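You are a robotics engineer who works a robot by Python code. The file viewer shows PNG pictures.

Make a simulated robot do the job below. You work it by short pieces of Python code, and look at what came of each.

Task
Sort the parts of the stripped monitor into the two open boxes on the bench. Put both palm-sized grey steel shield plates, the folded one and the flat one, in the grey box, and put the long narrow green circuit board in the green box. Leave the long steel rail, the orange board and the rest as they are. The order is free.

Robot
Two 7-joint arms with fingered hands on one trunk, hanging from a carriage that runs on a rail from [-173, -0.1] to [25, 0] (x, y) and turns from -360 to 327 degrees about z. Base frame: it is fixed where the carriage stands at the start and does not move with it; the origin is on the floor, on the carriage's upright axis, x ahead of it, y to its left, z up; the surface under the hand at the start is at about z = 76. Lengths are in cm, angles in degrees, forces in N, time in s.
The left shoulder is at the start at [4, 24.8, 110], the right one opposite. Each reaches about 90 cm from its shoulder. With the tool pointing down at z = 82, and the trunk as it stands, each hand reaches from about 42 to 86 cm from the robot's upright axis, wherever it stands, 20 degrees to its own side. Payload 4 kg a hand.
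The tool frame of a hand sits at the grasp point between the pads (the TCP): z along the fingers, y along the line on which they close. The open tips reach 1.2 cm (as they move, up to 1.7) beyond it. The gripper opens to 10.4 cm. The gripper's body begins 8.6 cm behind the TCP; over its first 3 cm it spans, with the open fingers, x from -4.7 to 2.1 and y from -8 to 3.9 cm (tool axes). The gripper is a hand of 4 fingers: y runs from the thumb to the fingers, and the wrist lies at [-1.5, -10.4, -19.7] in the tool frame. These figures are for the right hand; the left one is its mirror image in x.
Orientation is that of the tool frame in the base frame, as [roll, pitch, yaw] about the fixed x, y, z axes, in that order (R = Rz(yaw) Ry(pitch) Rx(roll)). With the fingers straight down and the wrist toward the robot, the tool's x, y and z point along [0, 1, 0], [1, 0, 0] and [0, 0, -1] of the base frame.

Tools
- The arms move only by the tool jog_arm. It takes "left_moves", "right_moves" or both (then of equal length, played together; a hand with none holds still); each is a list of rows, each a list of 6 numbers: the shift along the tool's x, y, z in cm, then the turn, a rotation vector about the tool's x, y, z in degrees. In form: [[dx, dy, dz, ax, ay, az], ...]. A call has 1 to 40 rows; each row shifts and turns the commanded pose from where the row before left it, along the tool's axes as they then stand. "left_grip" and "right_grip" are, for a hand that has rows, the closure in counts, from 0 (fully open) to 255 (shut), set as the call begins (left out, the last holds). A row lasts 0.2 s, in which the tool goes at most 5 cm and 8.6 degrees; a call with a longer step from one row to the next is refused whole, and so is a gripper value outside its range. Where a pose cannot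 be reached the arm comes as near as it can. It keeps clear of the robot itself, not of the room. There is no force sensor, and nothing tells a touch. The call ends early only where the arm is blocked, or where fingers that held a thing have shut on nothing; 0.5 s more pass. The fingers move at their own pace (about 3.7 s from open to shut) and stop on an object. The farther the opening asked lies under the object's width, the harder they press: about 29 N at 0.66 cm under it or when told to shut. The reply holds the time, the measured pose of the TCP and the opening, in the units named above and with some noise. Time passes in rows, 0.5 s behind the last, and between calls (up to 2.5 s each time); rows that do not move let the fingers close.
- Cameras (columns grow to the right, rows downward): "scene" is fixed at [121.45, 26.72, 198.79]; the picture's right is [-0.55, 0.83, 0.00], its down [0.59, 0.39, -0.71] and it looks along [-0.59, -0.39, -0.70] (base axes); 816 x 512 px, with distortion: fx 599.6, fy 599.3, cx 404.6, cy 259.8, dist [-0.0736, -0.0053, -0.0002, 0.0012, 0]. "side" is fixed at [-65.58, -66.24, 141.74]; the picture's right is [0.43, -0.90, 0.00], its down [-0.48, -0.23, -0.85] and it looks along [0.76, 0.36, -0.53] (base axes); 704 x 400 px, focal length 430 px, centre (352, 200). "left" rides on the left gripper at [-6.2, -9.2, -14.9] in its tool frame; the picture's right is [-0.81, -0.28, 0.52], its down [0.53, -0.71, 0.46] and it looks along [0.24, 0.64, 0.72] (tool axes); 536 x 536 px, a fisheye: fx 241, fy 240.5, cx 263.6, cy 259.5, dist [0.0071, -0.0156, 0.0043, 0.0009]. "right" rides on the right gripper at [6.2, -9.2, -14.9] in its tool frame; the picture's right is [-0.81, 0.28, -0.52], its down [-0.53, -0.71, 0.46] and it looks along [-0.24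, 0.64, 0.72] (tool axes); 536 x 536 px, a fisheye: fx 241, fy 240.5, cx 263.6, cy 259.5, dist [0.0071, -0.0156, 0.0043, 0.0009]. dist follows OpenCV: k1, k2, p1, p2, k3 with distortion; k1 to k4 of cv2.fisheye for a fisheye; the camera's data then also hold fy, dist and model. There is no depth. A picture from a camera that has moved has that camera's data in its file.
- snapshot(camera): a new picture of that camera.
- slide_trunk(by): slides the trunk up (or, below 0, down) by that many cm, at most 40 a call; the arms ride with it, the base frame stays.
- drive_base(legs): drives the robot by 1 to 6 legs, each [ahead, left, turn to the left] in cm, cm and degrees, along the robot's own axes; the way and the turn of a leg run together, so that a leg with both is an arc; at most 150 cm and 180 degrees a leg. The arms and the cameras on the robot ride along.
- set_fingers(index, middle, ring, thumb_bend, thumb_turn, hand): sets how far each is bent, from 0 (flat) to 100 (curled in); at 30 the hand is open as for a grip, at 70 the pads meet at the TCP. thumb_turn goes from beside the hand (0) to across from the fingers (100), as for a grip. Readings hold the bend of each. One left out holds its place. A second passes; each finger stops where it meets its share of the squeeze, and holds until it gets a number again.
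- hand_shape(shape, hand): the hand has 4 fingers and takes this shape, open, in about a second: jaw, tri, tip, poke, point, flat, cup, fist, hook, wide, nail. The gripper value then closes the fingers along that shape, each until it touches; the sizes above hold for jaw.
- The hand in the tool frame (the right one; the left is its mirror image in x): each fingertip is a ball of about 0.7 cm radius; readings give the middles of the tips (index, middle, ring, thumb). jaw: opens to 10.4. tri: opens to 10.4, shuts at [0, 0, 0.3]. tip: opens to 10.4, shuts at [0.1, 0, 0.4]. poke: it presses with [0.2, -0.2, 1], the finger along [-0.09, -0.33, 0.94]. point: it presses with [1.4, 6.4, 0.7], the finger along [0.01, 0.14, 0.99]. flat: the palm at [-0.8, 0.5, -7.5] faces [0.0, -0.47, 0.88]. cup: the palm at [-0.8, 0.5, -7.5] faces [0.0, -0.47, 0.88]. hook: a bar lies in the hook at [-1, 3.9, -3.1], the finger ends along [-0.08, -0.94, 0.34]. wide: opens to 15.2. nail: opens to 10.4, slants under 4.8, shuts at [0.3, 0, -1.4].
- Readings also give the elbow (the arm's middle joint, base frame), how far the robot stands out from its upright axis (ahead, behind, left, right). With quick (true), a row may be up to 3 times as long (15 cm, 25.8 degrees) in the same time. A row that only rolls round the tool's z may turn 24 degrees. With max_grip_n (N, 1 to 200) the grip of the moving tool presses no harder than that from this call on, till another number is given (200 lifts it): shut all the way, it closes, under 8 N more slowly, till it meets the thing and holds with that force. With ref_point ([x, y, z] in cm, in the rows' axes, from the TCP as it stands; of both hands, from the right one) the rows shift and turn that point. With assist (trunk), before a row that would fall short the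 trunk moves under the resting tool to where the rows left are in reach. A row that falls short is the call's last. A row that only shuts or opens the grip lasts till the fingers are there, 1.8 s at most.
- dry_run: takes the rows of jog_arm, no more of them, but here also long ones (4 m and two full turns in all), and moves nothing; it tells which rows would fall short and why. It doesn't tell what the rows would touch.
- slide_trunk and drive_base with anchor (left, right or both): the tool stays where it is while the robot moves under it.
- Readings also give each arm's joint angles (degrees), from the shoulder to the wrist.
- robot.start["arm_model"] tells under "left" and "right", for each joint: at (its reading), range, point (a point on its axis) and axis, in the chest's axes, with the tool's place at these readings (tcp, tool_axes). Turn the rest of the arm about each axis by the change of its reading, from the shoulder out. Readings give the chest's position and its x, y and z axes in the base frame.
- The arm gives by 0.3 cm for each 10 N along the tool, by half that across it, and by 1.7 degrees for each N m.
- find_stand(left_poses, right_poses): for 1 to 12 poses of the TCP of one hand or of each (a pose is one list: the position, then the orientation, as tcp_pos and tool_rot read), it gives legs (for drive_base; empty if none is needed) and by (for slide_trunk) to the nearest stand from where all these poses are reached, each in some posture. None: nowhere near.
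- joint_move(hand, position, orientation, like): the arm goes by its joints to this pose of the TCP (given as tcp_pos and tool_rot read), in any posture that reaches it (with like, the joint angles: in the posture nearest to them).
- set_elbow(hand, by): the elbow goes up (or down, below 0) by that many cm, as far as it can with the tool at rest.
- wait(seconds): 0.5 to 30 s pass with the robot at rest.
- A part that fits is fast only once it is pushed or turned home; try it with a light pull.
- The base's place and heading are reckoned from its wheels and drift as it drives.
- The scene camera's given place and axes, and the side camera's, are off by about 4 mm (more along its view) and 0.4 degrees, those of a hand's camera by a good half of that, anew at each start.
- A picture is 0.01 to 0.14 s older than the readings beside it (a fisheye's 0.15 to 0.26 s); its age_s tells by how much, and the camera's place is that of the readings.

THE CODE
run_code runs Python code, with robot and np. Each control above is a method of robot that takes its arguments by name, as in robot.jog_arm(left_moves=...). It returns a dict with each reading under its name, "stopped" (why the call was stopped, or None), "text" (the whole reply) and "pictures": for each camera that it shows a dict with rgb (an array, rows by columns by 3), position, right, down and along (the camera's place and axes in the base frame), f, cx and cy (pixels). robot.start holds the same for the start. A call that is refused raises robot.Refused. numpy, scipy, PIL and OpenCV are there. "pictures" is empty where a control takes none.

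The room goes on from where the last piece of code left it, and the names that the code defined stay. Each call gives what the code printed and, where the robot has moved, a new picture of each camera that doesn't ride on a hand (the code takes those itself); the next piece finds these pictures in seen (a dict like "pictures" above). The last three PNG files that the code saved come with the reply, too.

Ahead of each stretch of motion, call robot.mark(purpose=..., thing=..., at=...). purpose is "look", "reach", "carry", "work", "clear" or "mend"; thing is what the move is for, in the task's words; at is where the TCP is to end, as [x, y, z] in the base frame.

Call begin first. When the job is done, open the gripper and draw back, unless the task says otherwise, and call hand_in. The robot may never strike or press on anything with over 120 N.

Request:
begin()

```text
The code runs in /workdir/runs/start0.
clock: 0.0
left_tcp_pos: [53.69, 37.55, 108.89]
left_tool_rot: [-180.0, 0.0, 90.0]
left_gripper_width: 10.34
left_shape: jaw
left_bend: [30.0, 30.0, 30.0, 30.0, 97.0]
left_fingertips: [[-0.6, 5.85, 0.25], [1.13, 5.9, 0.41], [2.77, 6.02, -0.02], [0.04, -5.91, 0.25]]
left_joint angles: [74.4, 67.2, -40.9, 105.9, 72.4, -93.6, 29.9]
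left_elbow: [18.45, 54.0, 108.22]
right_tcp_pos: [40.46, -42.69, 117.68]
right_tool_rot: [179.9, 0.1, 89.9]
right_gripper_width: 10.38
right_shape: jaw
right_bend: [30.0, 30.0, 30.0, 30.0, 97.0]
right_fingertips: [[0.59, 5.81, 0.28], [-1.04, 5.88, 0.37], [-2.83, 5.88, 0.08], [0.02, -5.91, 0.19]]
right_joint angles: [30.9, 107.0, 6.3, 113.1, 105.6, -83.4, 24.0]
right_elbow: [1.47, -55.48, 119.67]
trunk travel left (down, up): [-38.2, 38.1]
robot x, y, heading: [-0.24, -0.23, 0.1]
stands out: [61.3, 9.4, 61.8, 63.4]
chest position: [-0.03, -0.0, 110.02]
chest axes: [[1.0, 0.0, 0.0], [0.0, 1.0, 0.0], [0.0, 0.0, 1.0]]
at 0 s; pictures: scene, side
```

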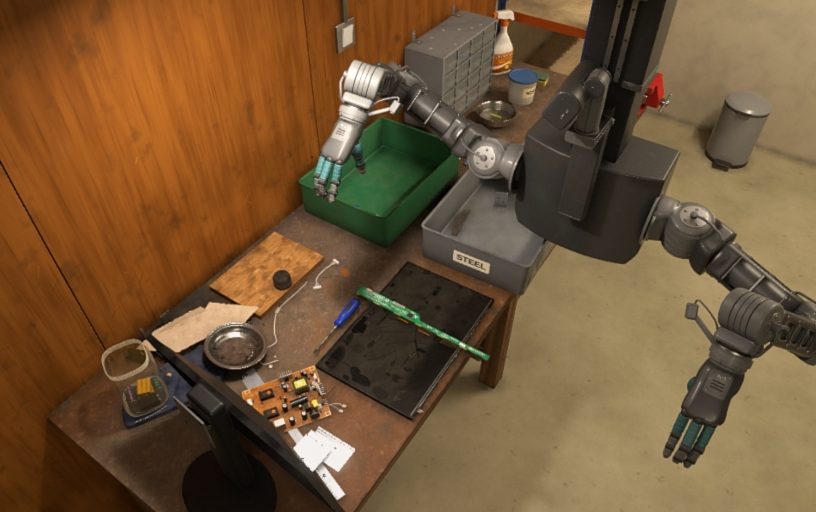

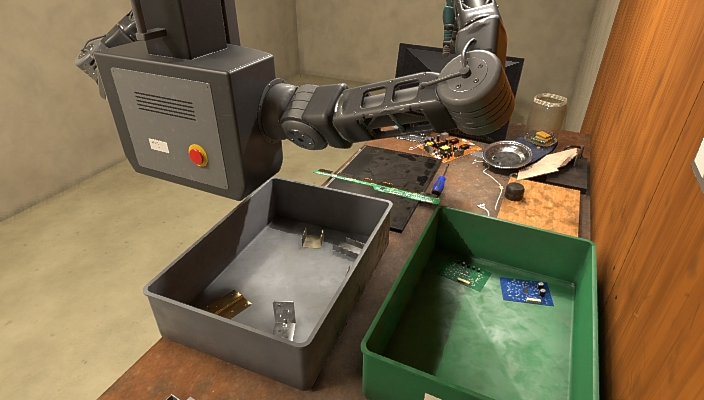

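```python
import cv2, json
from PIL import Image
print(robot.start.keys())
print({k:v for k,v in robot.start.items() if k not in('pictures','text')})
P=robot.start['pictures']
for k,v in P.items():
    print(k,{a:b for a,b in v.items() if a!='rgb'})
def crop(pic,x0,y0,x1,y1,s,name):
    im=Image.fromarray(pic['rgb'] if isinstance(pic,dict) else pic).crop((x0,y0,x1,y1)).resize((int((x1-x0)*s),int((y1-y0)*s)),Image.BICUBIC)
    im.save(name)
crop(P['scene'],220,340,400,512,6,'a.png')
crop(P['scene'],310,240,530,430,5,'b.png')
crop(P['side'],290,100,590,250,4,'c.png')
```

```text
dict_keys(['stopped', 'text', 'clock', 'left_tcp_pos', 'left_tool_rot', 'left_gripper_width', 'left_shape', 'left_bend', 'left_fingertips', 'left_joint angles', 'left_elbow', 'right_tcp_pos', 'right_tool_rot', 'right_gripper_width', 'right_shape', 'right_bend', 'right_fingertips', 'right_joint angles', 'right_elbow', 'trunk travel left (down, up)', 'robot x, y, heading', 'stands out', 'chest position', 'chest axes', 'pictures', 'arm_model'])
{'stopped': None, 'clock': 0.0, 'left_tcp_pos': [53.69, 37.55, 108.89], 'left_tool_rot': [-180.0, 0.0, 90.0], 'left_gripper_width': 10.34, 'left_shape': 'jaw', 'left_bend': [30.0, 30.0, 30.0, 30.0, 97.0], 'left_fingertips': [[-0.6, 5.85, 0.25], [1.13, 5.9, 0.41], [2.77, 6.02, -0.02], [0.04, -5.91, 0.25]], 'left_joint angles': [74.4, 67.2, -40.9, 105.9, 72.4, -93.6, 29.9], 'left_elbow': [18.45, 54.0, 108.22], 'right_tcp_pos': [40.46, -42.69, 117.68], 'right_tool_rot': [179.9, 0.1, 89.9], 'right_gripper_width': 10.38, 'right_shape': 'jaw', 'right_bend': [30.0, 30.0, 30.0, 30.0, 97.0], 'right_fingertips': [[0.59, 5.81, 0.28], [-1.04, 5.88, 0.37], [-2.83, 5.88, 0.08], [0.02, -5.91, 0.19]], 'right_joint angles': [30.9, 107.0, 6.3, 113.1, 105.6, -83.4, 24.0], 'right_elbow':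 [1.47, -55.48, 119.67], 'trunk travel left (down, up)': [-38.2, 38.1], 'robot x, y, heading': [-0.24, -0.23, 0.1], 'stands out': [61.3, 9.4, 61.8, 63.4], 'chest position': [-0.03, -0.0, 110.02], 'chest axes': [[1.0, 0.0, 0.0], [0.0, 1.0, 0.0], [0.0, 0.0, 1.0]], 'arm_model': {'left': {'at': [74.35, 67.23, -40.93, 105.92, 72.4, -93.64, 29.86], 'range': [[-66.0, 170.0], [-23.0, 147.0], [-147.0, 147.0], [2.0, 144.0], [-164.0, 164.0], [-115.0, 115.0], [-172.0, 172.0]], 'point': [[4.0, 17.65, 0.0], [4.0, 24.83, 0.0], [7.63, 33.8, -1.01], [18.51, 53.97, -1.65], [27.62, 50.89, 4.95], [43.23, 39.02, 18.61], [46.54, 39.02, 14.22]], 'axis': [[0.0, -1.0, 0.0], [0.2697, 0.0, 0.9629], [-0.3728, -0.922, 0.1044], [0.4942, -0.2925, -0.8187], [-0.653, 0.4967, -0.5717], [-0.3975, -0.8673, -0.2995], [-0.6018, 0.0, 0.7987]], 'slides': [False, False, False, False, False, False, False], 'tcp': [53.68, 37.52, -1.11], 'tool_axes': [[-0.0001, 1.0, -0.0001], [1.0, 0.0001, 0.0], [0.0, -0.0001, -1.0]]}, 'right': {'at': [30.89, 106.97, 6.29, 113.13, 105.57, -83.37, 24.04], 'range': [[-66.0, 170.0], [-23.0, 147.0], [-147.0, 147.0], [2.0, 144.0], [-164.0, 164.0], [-115.0, 115.0], [-172.0, 172.0]], 'point': [[4.0, -17.65, 0.0], [4.0, -24.83, 0.0], [2.54, -34.14, 2.44], [1.6, -55.76, 9.98], [11.07, -53.87, 16.51], [30.04, -44.19, 27.36], [33.35, -44.19, 22.96]], 'axis': [[0.0, -1.0, 0.0], [-0.8582, 0.0, -0.5134], [-0.1498, -0.9565, 0.2505], [-0.5821, 0.2901, 0.7596], [0.7938, 0.4051, 0.4536], [0.3259, -0.9131, 0.2451], [0.6017, 0.0004, -0.7987]], 'slides': [False, False, False, False, False, False, False], 'tcp': [40.48, -42.68, 7.63], 'tool_axes': [[-0.0006, 1.0, 0.0], [1.0, 0.0006, -0.0001], [-0.0001, 0.0, -1.0]]}}}
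scene {'position': array([121.45,  26.72, 198.79]), 'right': array([-0.551 ,  0.8345,  0.    ]), 'down': array([ 0.5877,  0.388 , -0.71  ]), 'along': array([-0.5925, -0.3912, -0.7042]), 'f': 599.6, 'cx': 404.6, 'cy': 259.8, 'fy': 599.3, 'dist': array([-0.0736, -0.0053, -0.0002,  0.0012,  0.    ]), 'model': 'radial', 'age_s': 0.02}
right {'position': array([ 31.15, -36.42, 132.55]), 'right': array([ 0.2752, -0.8103,  0.5173]), 'down': array([-0.7135, -0.5328, -0.455 ]), 'along': array([ 0.6443, -0.2439, -0.7248]), 'f': 241.0, 'cx': 263.6, 'cy': 259.5, 'fy': 240.5, 'dist': array([ 0.0071, -0.0156,  0.0043,  0.0009]), 'model': 'fisheye', 'age_s': 0.18}
left {'position': array([ 44.46,  31.25, 123.7 ]), 'right': array([-0.2752, -0.8105, -0.5172]), 'down': array([-0.7132,  0.5329, -0.4555]), 'along': array([ 0.6447,  0.2435, -0.7246]), 'f': 241.0, 'cx': 263.6, 'cy': 259.5, 'fy': 240.5, 'dist': array([ 0.0071, -0.0156,  0.0043,  0.0009]), 'model': 'fisheye', 'age_s': 0.241}
side {'position': array([-65.58, -66.24, 141.74]), 'right': array([ 0.4261, -0.9047,  0.    ]), 'down': array([-0.4834, -0.2276, -0.8453]), 'along': array([ 0.7647,  0.3602, -0.5343]), 'f': 429.6, 'cx': 352.0, 'cy': 200.0, 'age_s': 0.034}
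at 0 s; pictures: a.png, b.png, c.png
```

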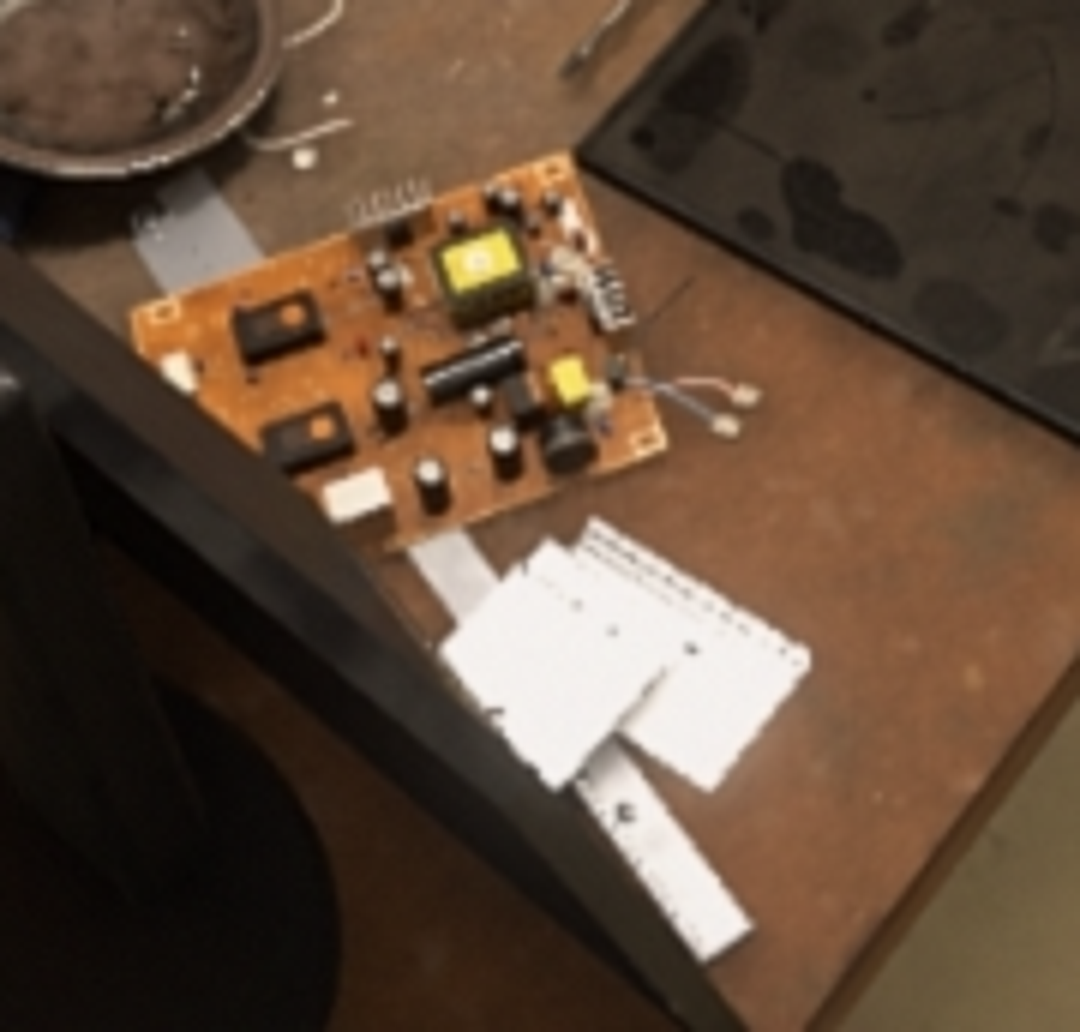

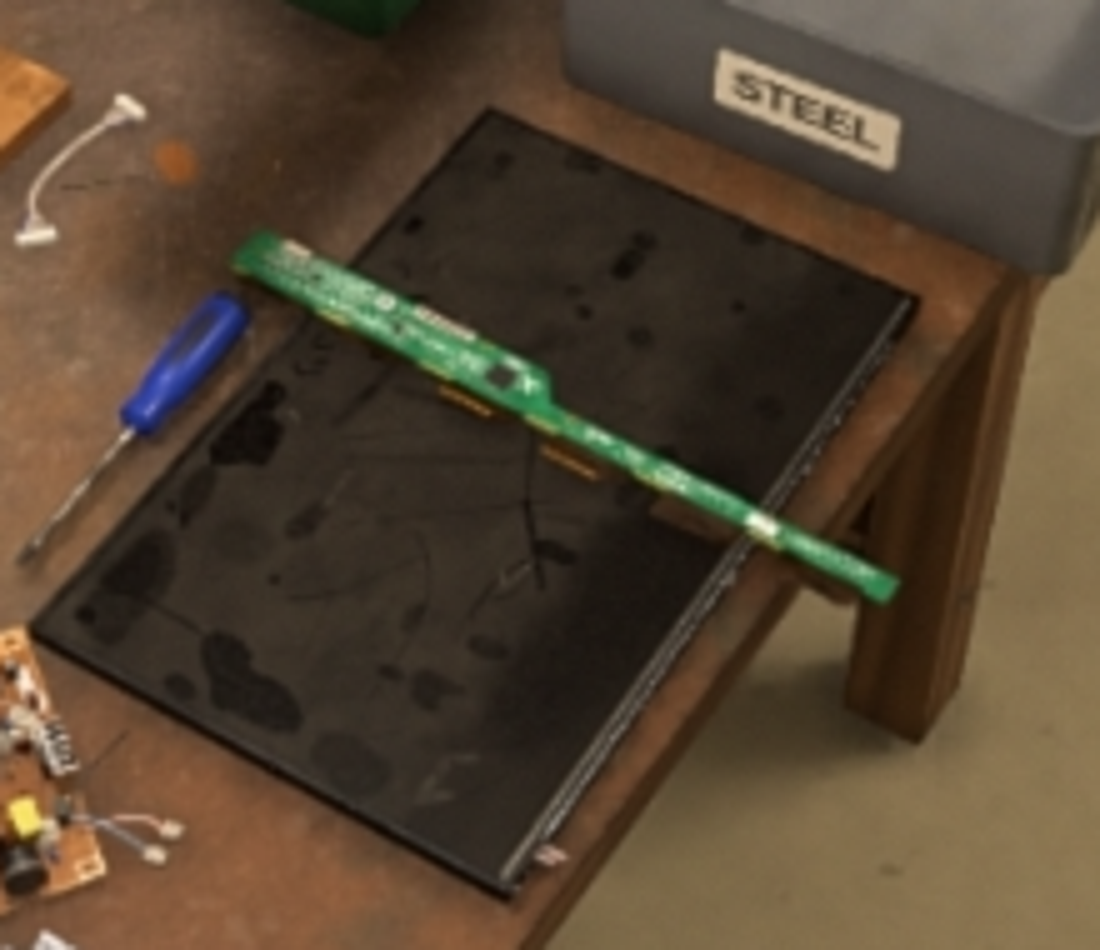

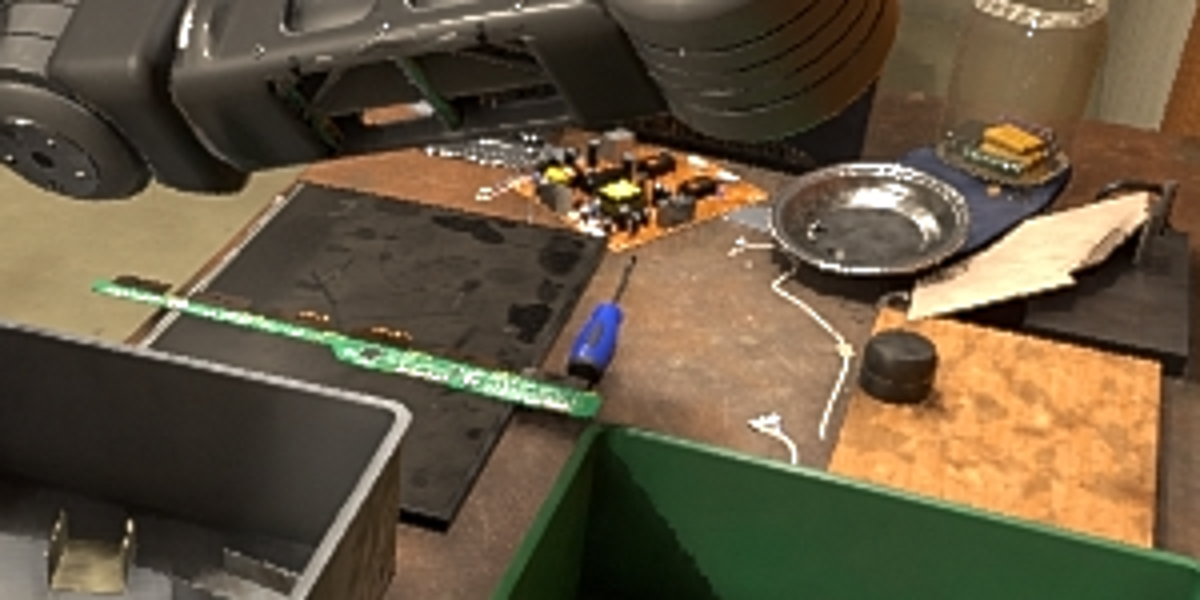

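```python
from scipy.spatial.transform import Rotation as Rot
def ray(pic,u,v):
    K=np.array([[pic['f'],0,pic['cx']],[0,pic.get('fy',pic['f']),pic['cy']],[0,0,1.]])
    p=np.array([[[u,v]]],float)
    m=pic.get('model')
    if m=='fisheye':
        xd=(u-pic['cx'])/pic['f']; yd=(v-pic['cy'])/pic['fy']; td=np.hypot(xd,yd); k=pic['dist']; t=td
        for _ in range(30):
            t=td/(1+k[0]*t**2+k[1]*t**4+k[2]*t**6+k[3]*t**8)
        c=np.array([xd/max(td,1e-9)*np.sin(t),yd/max(td,1e-9)*np.sin(t),np.cos(t)])
    elif m=='radial':
        q=cv2.undistortPoints(p,K,np.array(pic['dist']))[0,0]; c=np.array([q[0],q[1],1])
    else: c=np.array([(u-pic['cx'])/pic['f'],(v-pic['cy'])/pic['f'],1])
    d=c[0]*np.array(pic['right'])+c[1]*np.array(pic['down'])+c[2]*np.array(pic['along'])
    return np.array(pic['position'],float),d/np.linalg.norm(d)
def onz(pic,u,v,z):
    o,d=ray(pic,u,v); return o+d*(z-o[2])/d[2]
def proj(pic,X):
    X=np.atleast_2d(np.array(X,float))-pic['position']
    c=np.stack([X@pic['right'],X@pic['down'],X@pic['along']],1)
    m=pic.get('model')
    if m=='fisheye':
        r=np.hypot(c[:,0],c[:,1]); t=np.arctan2(r,c[:,2]); k=pic['dist']
        td=t*(1+k[0]*t**2+k[1]*t**4+k[2]*t**6+k[3]*t**8)
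        return np.stack([pic['cx']+pic['f']*td*c[:,0]/np.maximum(r,1e-9),pic['cy']+pic['fy']*td*c[:,1]/np.maximum(r,1e-9)],1)
    K=np.array([[pic['f'],0,pic['cx']],[0,pic.get('fy',pic['f']),pic['cy']],[0,0,1.]])
    return cv2.projectPoints(c,np.zeros(3),np.zeros(3),K,np.array(pic['dist']) if m=='radial' else None)[0][:,0]
def tri(obs):
    A=np.zeros((3,3));b=np.zeros(3);R=[]
    for pic,u,v in obs:
        o,d=ray(pic,u,v);M=np.eye(3)-np.outer(d,d);A+=M;b+=M@o;R.append((o,M))
    X=np.linalg.solve(A,b)
    return X.round(2),[round(float(np.linalg.norm(M@(X-o))),2) for o,M in R]
np.set_printoptions(precision=2,suppress=True,linewidth=150)
S=P['scene'];D=P['side']
print('board narrow end',tri([(S,310+890/5,240+590/5),(D,290+97/4,100+288/4)]))
print('board wide end',tri([(S,310+248/5,240+250/5),(D,290+598/4,100+405/4)]))
print('panel corner',tri([(S,310+33/5,240+628/5),(D,290+607/4,100+238/4)]))
print('panel corner',tri([(S,310+490/5,240+110/5),(D,290+447/4,100+520/4)]))
print('panel corner',tri([(S,310+510/5,240+888/5),(D,290+300/4,100+183/4)]))
print('yellow',tri([(S,220+480/6,340+258/6),(D,290+620/4,100+189/4)]))
for n,(u,v) in dict(a=(550,540),b=(440,652),c=(557,790),d=(668,668),e=(595,517),f=(810,655),g=(712,792),r1=(750,928),r2=(705,962),r3=(195,165),r4=(135,240),e1=(1080,655),e2=(805,1030)).items():
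    print(n,onz(S,220+u/6,340+v/6,76.5))
crop(P['left'],0,0,536,536,2,'a.png');crop(P['right'],0,0,536,536,2,'b.png')
crop(S,0,0,816,512,2,'c.png')
```

```text
board narrow end (array([36.67, -4.74, 77.12]), [0.21, 0.21])
board wide end (array([ 35.98, -44.92,  77.42]), [0.39, 0.39])
panel corner (array([ 61.87, -38.74,  77.21]), [0.2, 0.2])
panel corner (array([ 19.31, -39.88,  77.05]), [0.29, 0.29])
panel corner (array([ 61.03, -11.42,  77.13]), [0.22, 0.22])
yellow (array([ 68.64, -37.98,  78.63]), [0.1, 0.1])
a [ 75.91 -28.61  76.5 ]
b [ 81.78 -29.04  76.5 ]
c [ 83.57 -22.    76.5 ]
d [ 77.57 -21.64  76.5 ]
e [ 74.2  -27.81  76.5 ]
f [ 74.24 -17.61  76.5 ]
g [ 80.52 -17.33  76.5 ]
r1 [ 83.81 -13.13  76.5 ]
r2 [ 85.66 -13.69  76.5 ]
r3 [ 70.78 -51.75  76.5 ]
r4 [ 74.86 -51.23  76.5 ]
e1 [68.73 -9.32 76.5 ]
e2 [85.66 -9.36 76.5 ]
at 0 s; pictures: a.png, b.png, c.png
```

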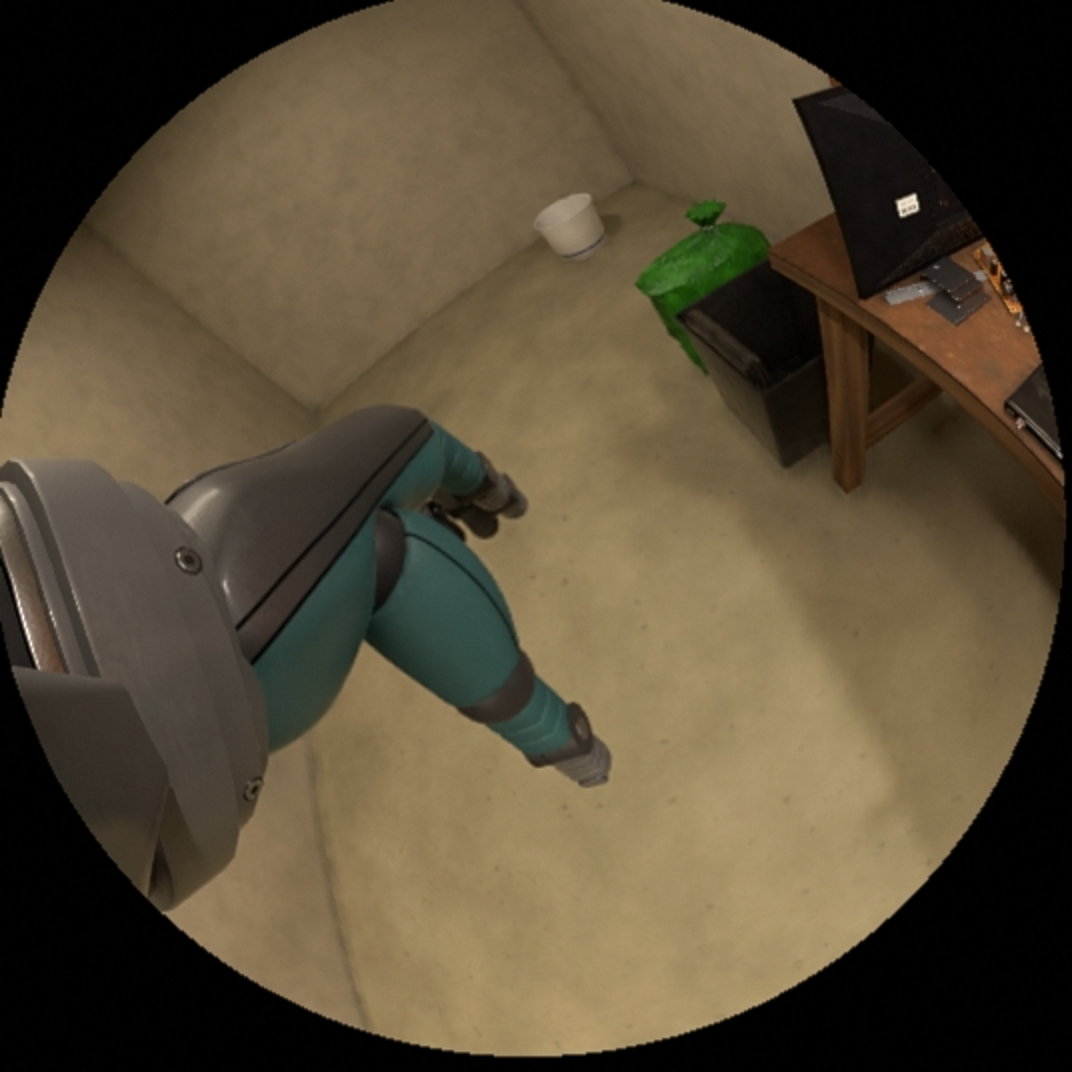

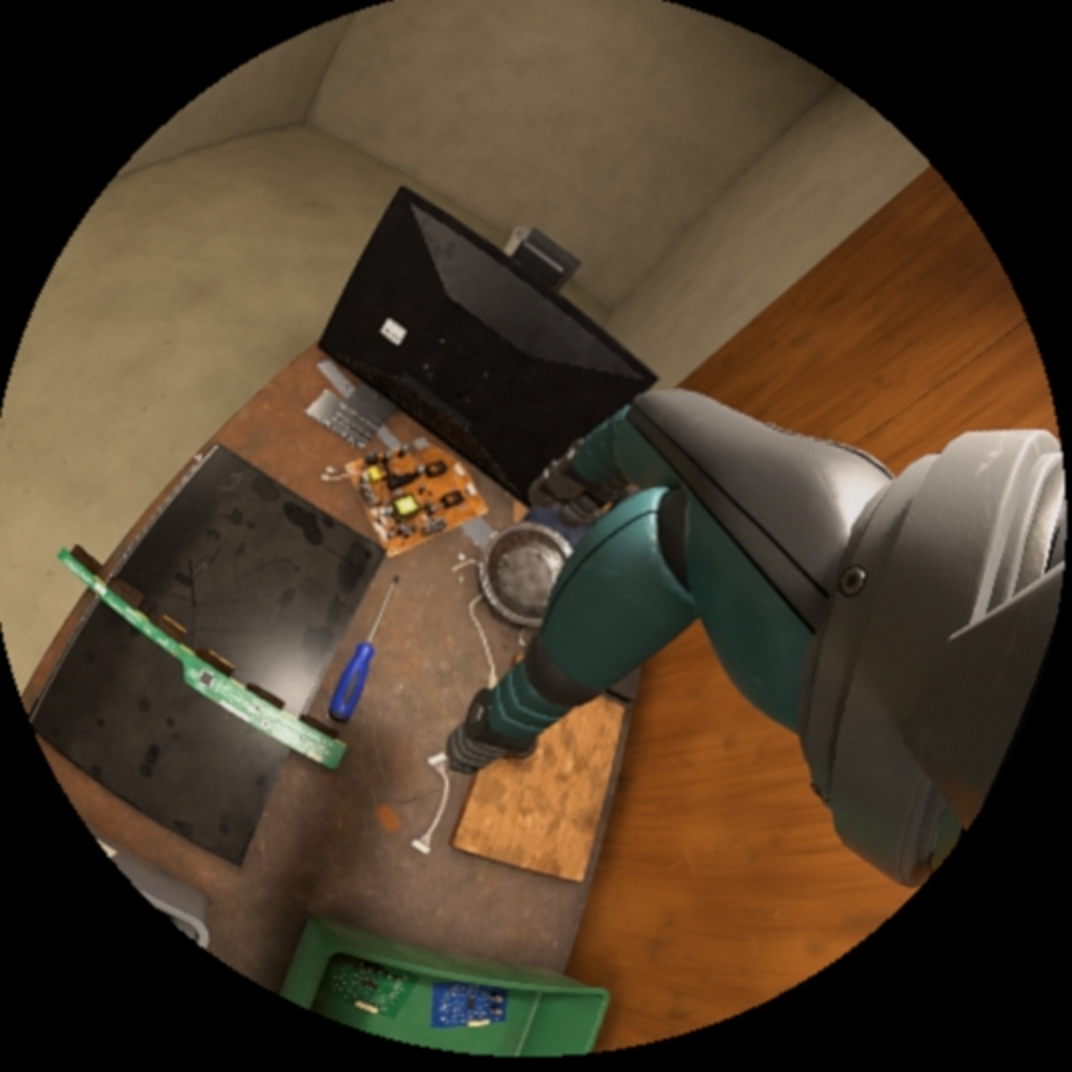

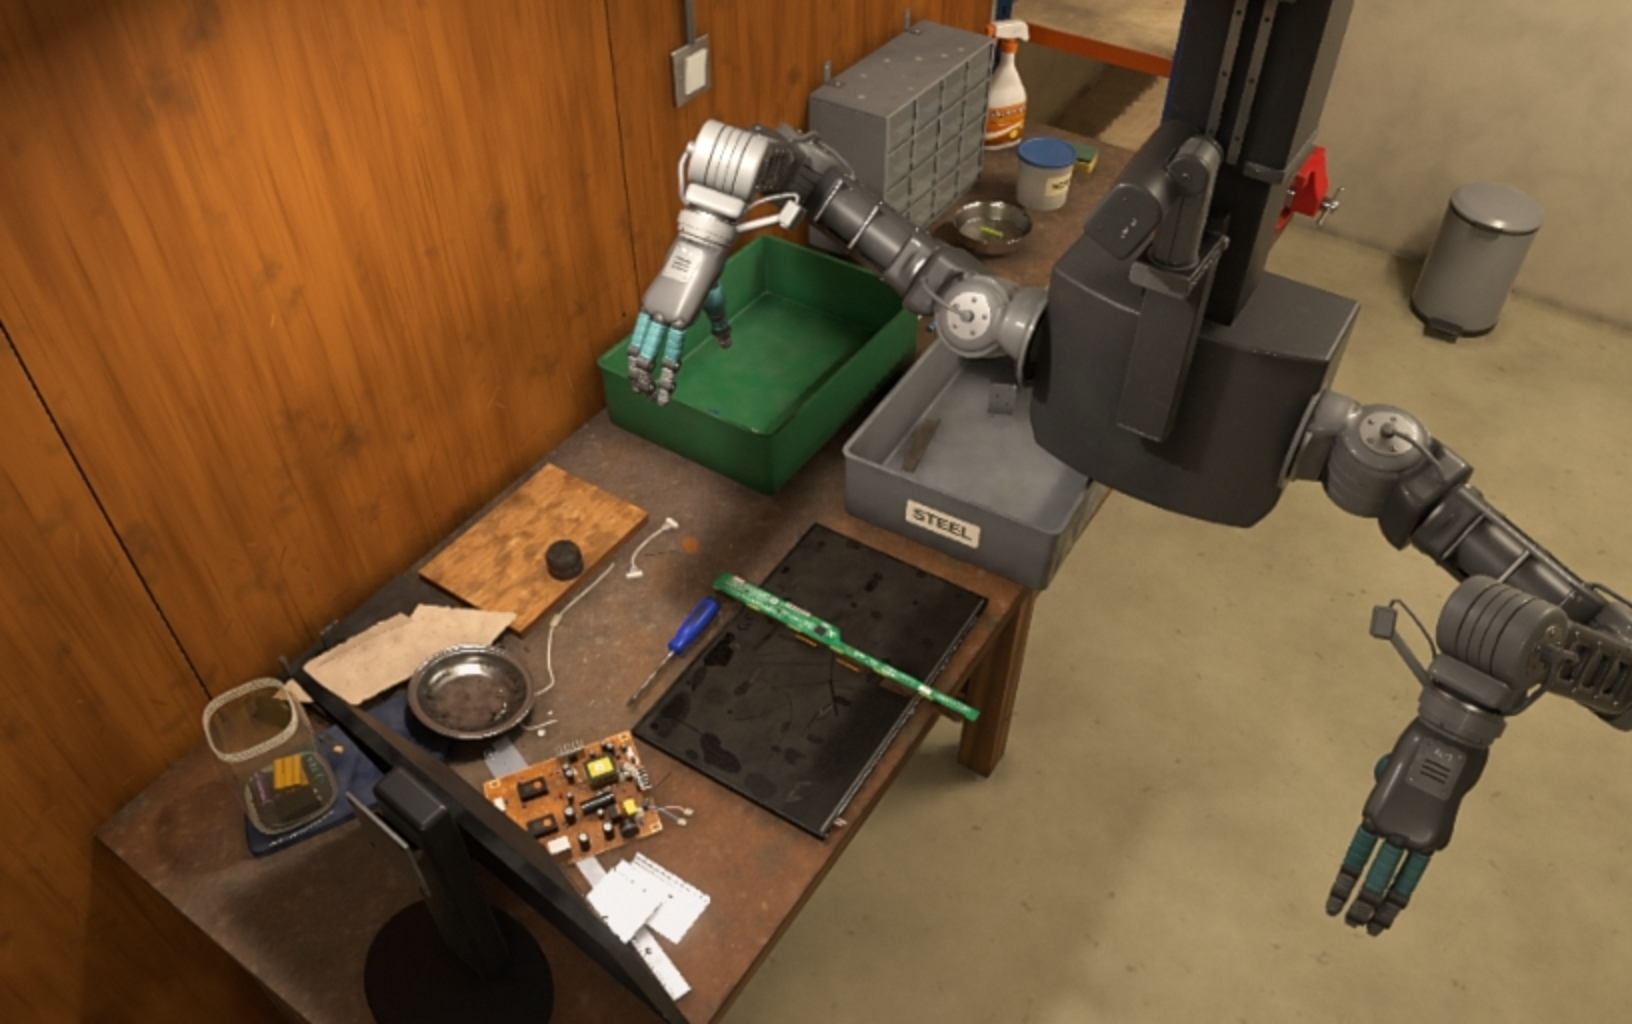

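```python
def snap(cam,n=6):
    ps=[robot.snapshot(camera=cam)['pictures'][cam] for _ in range(n)]
    p=dict(ps[-1]); p['rgb']=np.mean([q['rgb'].astype(float) for q in ps],0).round().astype(np.uint8)
    for k in('position','right','down','along'): p[k]=np.mean([q[k] for q in ps],0)
    return p
S=snap('scene');D=snap('side');L0=snap('left');R0=snap('right')
def gam(p,g=0.6): 
    return (255*(p['rgb']/255.)**g).astype(np.uint8)
crop(gam(L0),420,105,520,185,11,'a.png');crop(gam(R0),140,160,240,250,11,'b.png');crop(gam(S,2.5),280,415,370,505,11,'c.png')
print(robot.snapshot(camera='side')['text'])
```

```text
taken
at 0 s; pictures: a.png, b.png, c.png
```

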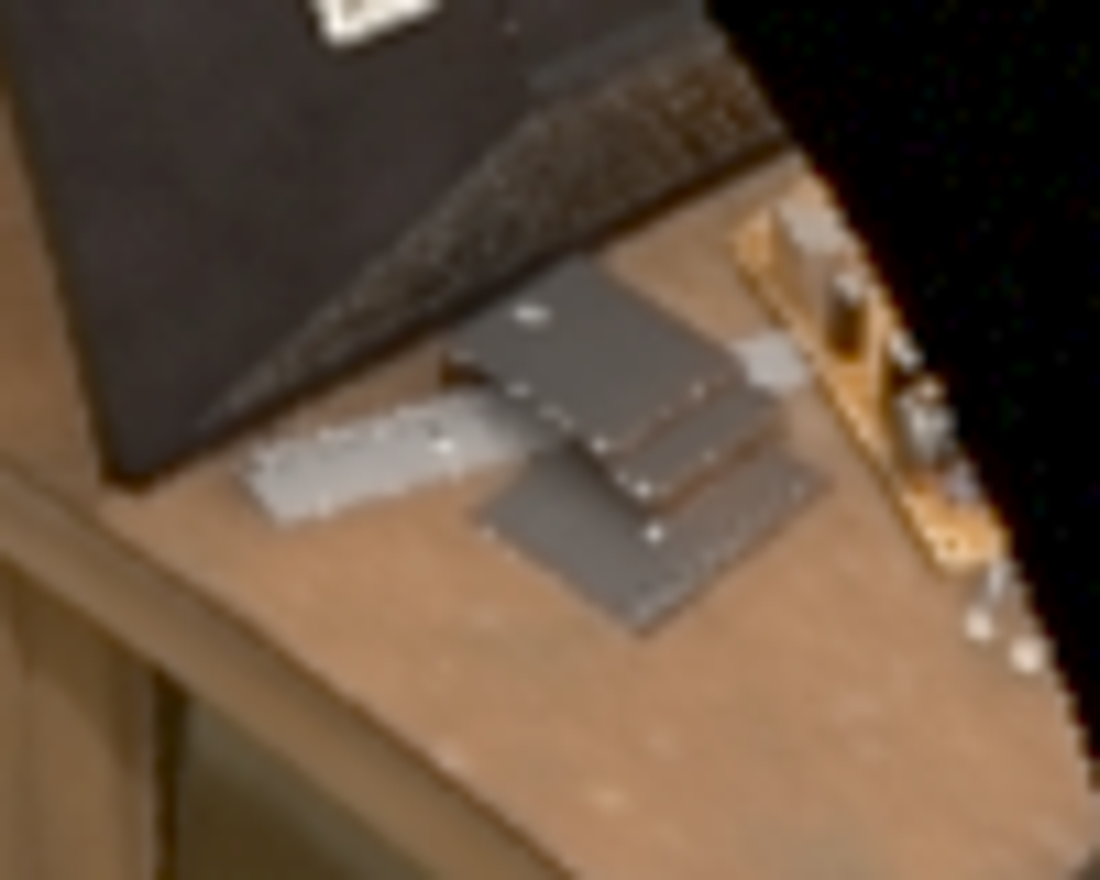

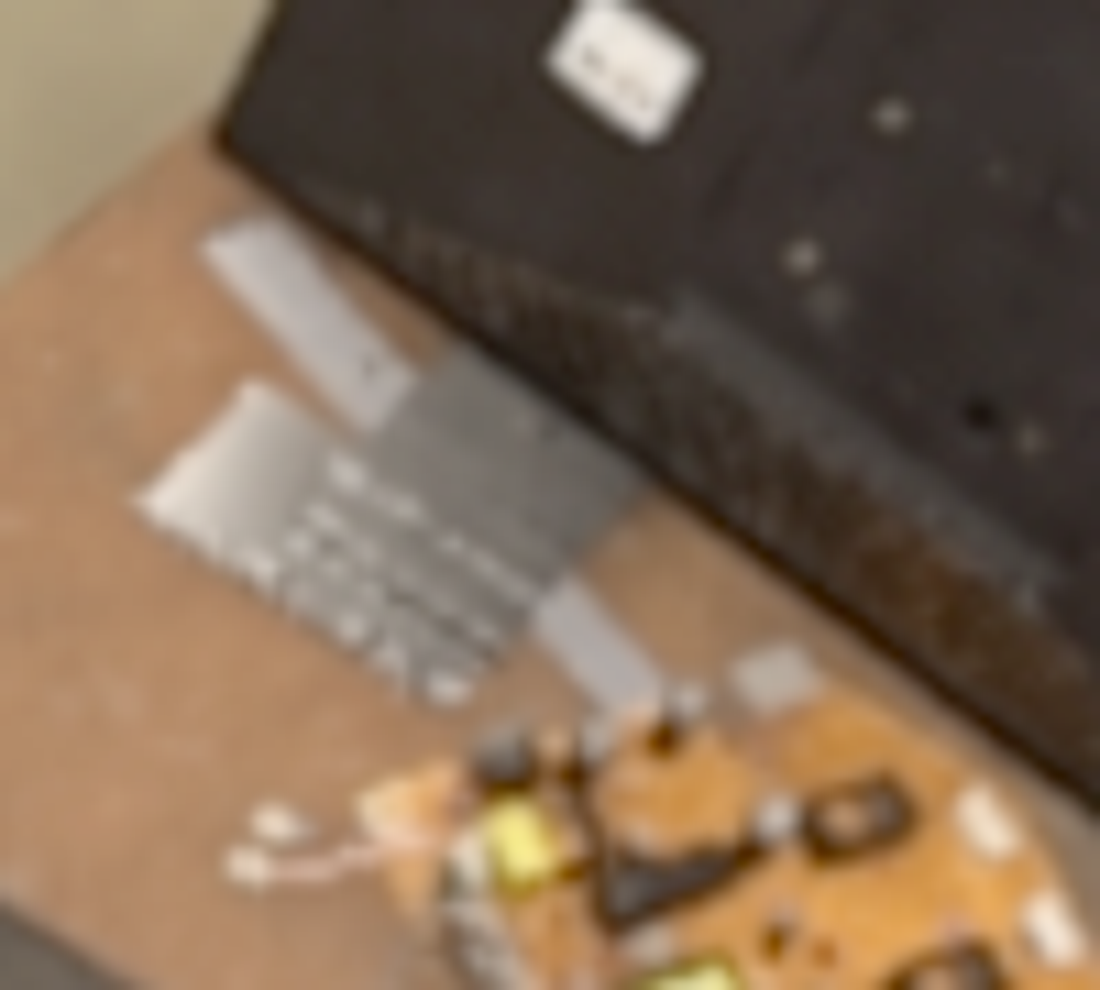

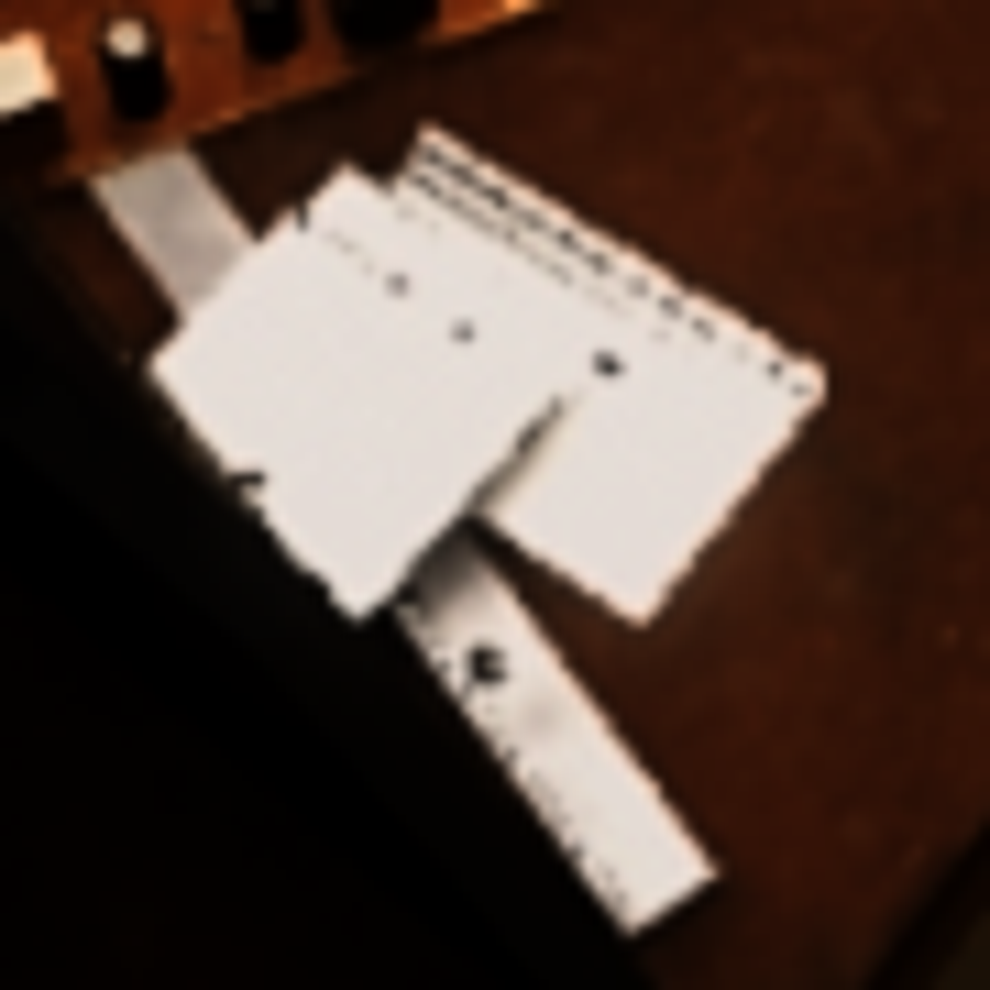

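```python
def cp(pic,x0,y0,s): return lambda u,v:(pic,x0+u/s-0.5,y0+v/s-0.5)
l=cp(L0,420,105,11);r=cp(R0,140,160,11);s=cp(S,280,415,11)
print('flat f',tri([l(645,636),r(135,500),s(830,378)]))
print('flat e',tri([l(832,485),r(450,712),s(425,120)]))
print('flat g',tri([l(470,515),r(252,378),s(642,628)]))
print('rail1',tri([l(283,525),r(200,245),s(718,875)]))
print('fold top near left',tri([l(605,447),r(340,462)]))
print('fold top near right',tri([l(740,368),r(540,600),s(303,215)]))
print('fold step near left',tri([l(648,492),r(315,512),s(607,362)]))
print('fold step near right',tri([l(778,405),r(505,645),s(345,162)]))
print('fold far left',tri([l(440,340),r(465,345)]))
print('fold far right',tri([l(580,255),r(655,480),s(148,365)]))
l2=cp(L0,0,0,2);r2=cp(R0,0,0,2);s2=cp(S,0,0,2);d1=cp(D,0,0,1)
print('mon bot left',tri([l(115,490),r(215,140)]))
print('mon top left',tri([l2(793,100),r2(402,186),d1(399,43)]))
print('mon top right',tri([r2(658,378),d1(524,58),s2(283,660)]))
print('label',tri([l2(907,206),r2(393,331)]))
print('grey box rim', tri([s2(846,450),d1(393,203)]), tri([s2(1062,540),d1(273,178)]))
print('green box rim', tri([s2(600,360),d1(596,241)]), tri([s2(772,435),d1(440,206)]),tri([s2(918,295),d1(360,346)]))
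for n,(u,v) in dict(g1=(273,178),g2=(393,203),g3=(305,348),g4=(143,291),n1=(440,206),n2=(596,241),n3=(360,346)).items(): print(n,onz(D,u,v,88))
print(onz(*s2(762,237),88))
def ortho(pic,x0,x1,y0,y1,z,ppc,name=None,g=1,grid=5):
    # image: up = +x, left = +y
    H=int((x1-x0)*ppc);W=int((y1-y0)*ppc)
    xs=x1-(np.arange(H)+.5)/ppc; ys=y1-(np.arange(W)+.5)/ppc
    X=np.stack(list(np.meshgrid(xs,ys,indexing='ij'))+[np.full((H,W),z)],-1).reshape(-1,3)
    uv=proj(pic,X).reshape(H,W,2).astype(np.float32)
    im=cv2.remap(gam(pic,g),uv[...,0],uv[...,1],cv2.INTER_CUBIC)
    ov=im.copy()
    for x in np.arange(np.ceil(x0/grid)*grid,x1,grid):
        k=int((x1-x)*ppc);cv2.line(ov,(0,k),(W,k),(0,255,255),1);cv2.putText(im,'%g'%x,(2,k-2),0,.45,(255,255,0),1);cv2.putText(ov,'%g'%x,(2,k-2),0,.45,(255,255,0),1)
    for y in np.arange(np.ceil(y0/grid)*grid,y1,grid):
        k=int((y1-y)*ppc);cv2.line(ov,(k,0),(k,H),(0,255,255),1);cv2.putText(im,'%g'%y,(k+2,12),0,.45,(255,255,0),1);cv2.putText(ov,'%g'%y,(k+2,12),0,.45,(255,255,0),1)
    im=cv2.addWeighted(im,.75,ov,.25,0)
    if name: Image.fromarray(im).save(name)
    return im
ortho(S,-45,110,-85,5,76,7,'a.png',grid=10);ortho(D,-45,25,-85,5,88,11,'b.png');
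Image.fromarray(np.vstack([ortho(p,28,44,-50,0,77.3,22,g=.7,grid=2) for p in (S,D,R0)])).save('c.png')
```

```text
flat f (array([ 74.11, -17.45,  76.82]), [0.51, 0.4, 0.22])
flat e (array([ 74.2 , -27.84,  76.59]), [0.44, 0.37, 0.23])
flat g (array([ 80.22, -17.42,  76.61]), [0.56, 0.42, 0.35])
rail1 (array([ 83.44, -13.16,  76.51]), [0.54, 0.42, 0.3])
fold top near left (array([ 77.92, -21.23,  78.35]), [0.28, 0.28])
fold top near right (array([ 77.8 , -28.03,  78.1 ]), [0.45, 0.4, 0.09])
fold step near left (array([ 76.68, -21.4 ,  77.5 ]), [0.33, 0.3, 0.19])
fold step near right (array([ 76.3 , -28.07,  77.73]), [0.37, 0.3, 0.24])
fold far left (array([ 83.99, -21.53,  78.31]), [0.42, 0.42])
fold far right (array([ 82.92, -28.1 ,  78.98]), [0.56, 0.61, 0.44])
mon bot left (array([ 87.07, -10.65,  76.8 ]), [0.35, 0.35])
mon top left (array([ 92.73, -11.07, 105.73]), [0.37, 0.39, 0.22])
mon top right (array([ 89.19, -56.  , 106.24]), [0.79, 0.47, 1.24])
label (array([ 85.95, -21.79,  88.47]), [0.36, 0.36])
grey box rim (array([ 13.99, -38.7 ,  88.09]), [0.38, 0.38]) (array([13.06, -6.11, 87.51]), [0.39, 0.39])
green box rim (array([ 17.19, -80.88,  88.5 ]), [0.48, 0.48]) (array([ 17.12, -49.  ,  88.24]), [0.33, 0.33]) (array([-25.39, -48.87,  87.7 ]), [0.27, 0.27])
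g1 [12.25 -7.33 88.  ]
g2 [ 14.2  -39.15  88.  ]
g3 [-29.67 -41.45  88.  ]
g4 [-31.3   -9.58  88.  ]
n1 [ 17.6  -49.34  88.  ]
n2 [ 18.36 -81.56  88.  ]
n3 [-25.79 -48.84  88.  ]
[-25.42 -80.27  88.  ]
at 0 s; pictures: a.png, b.png, c.png
```

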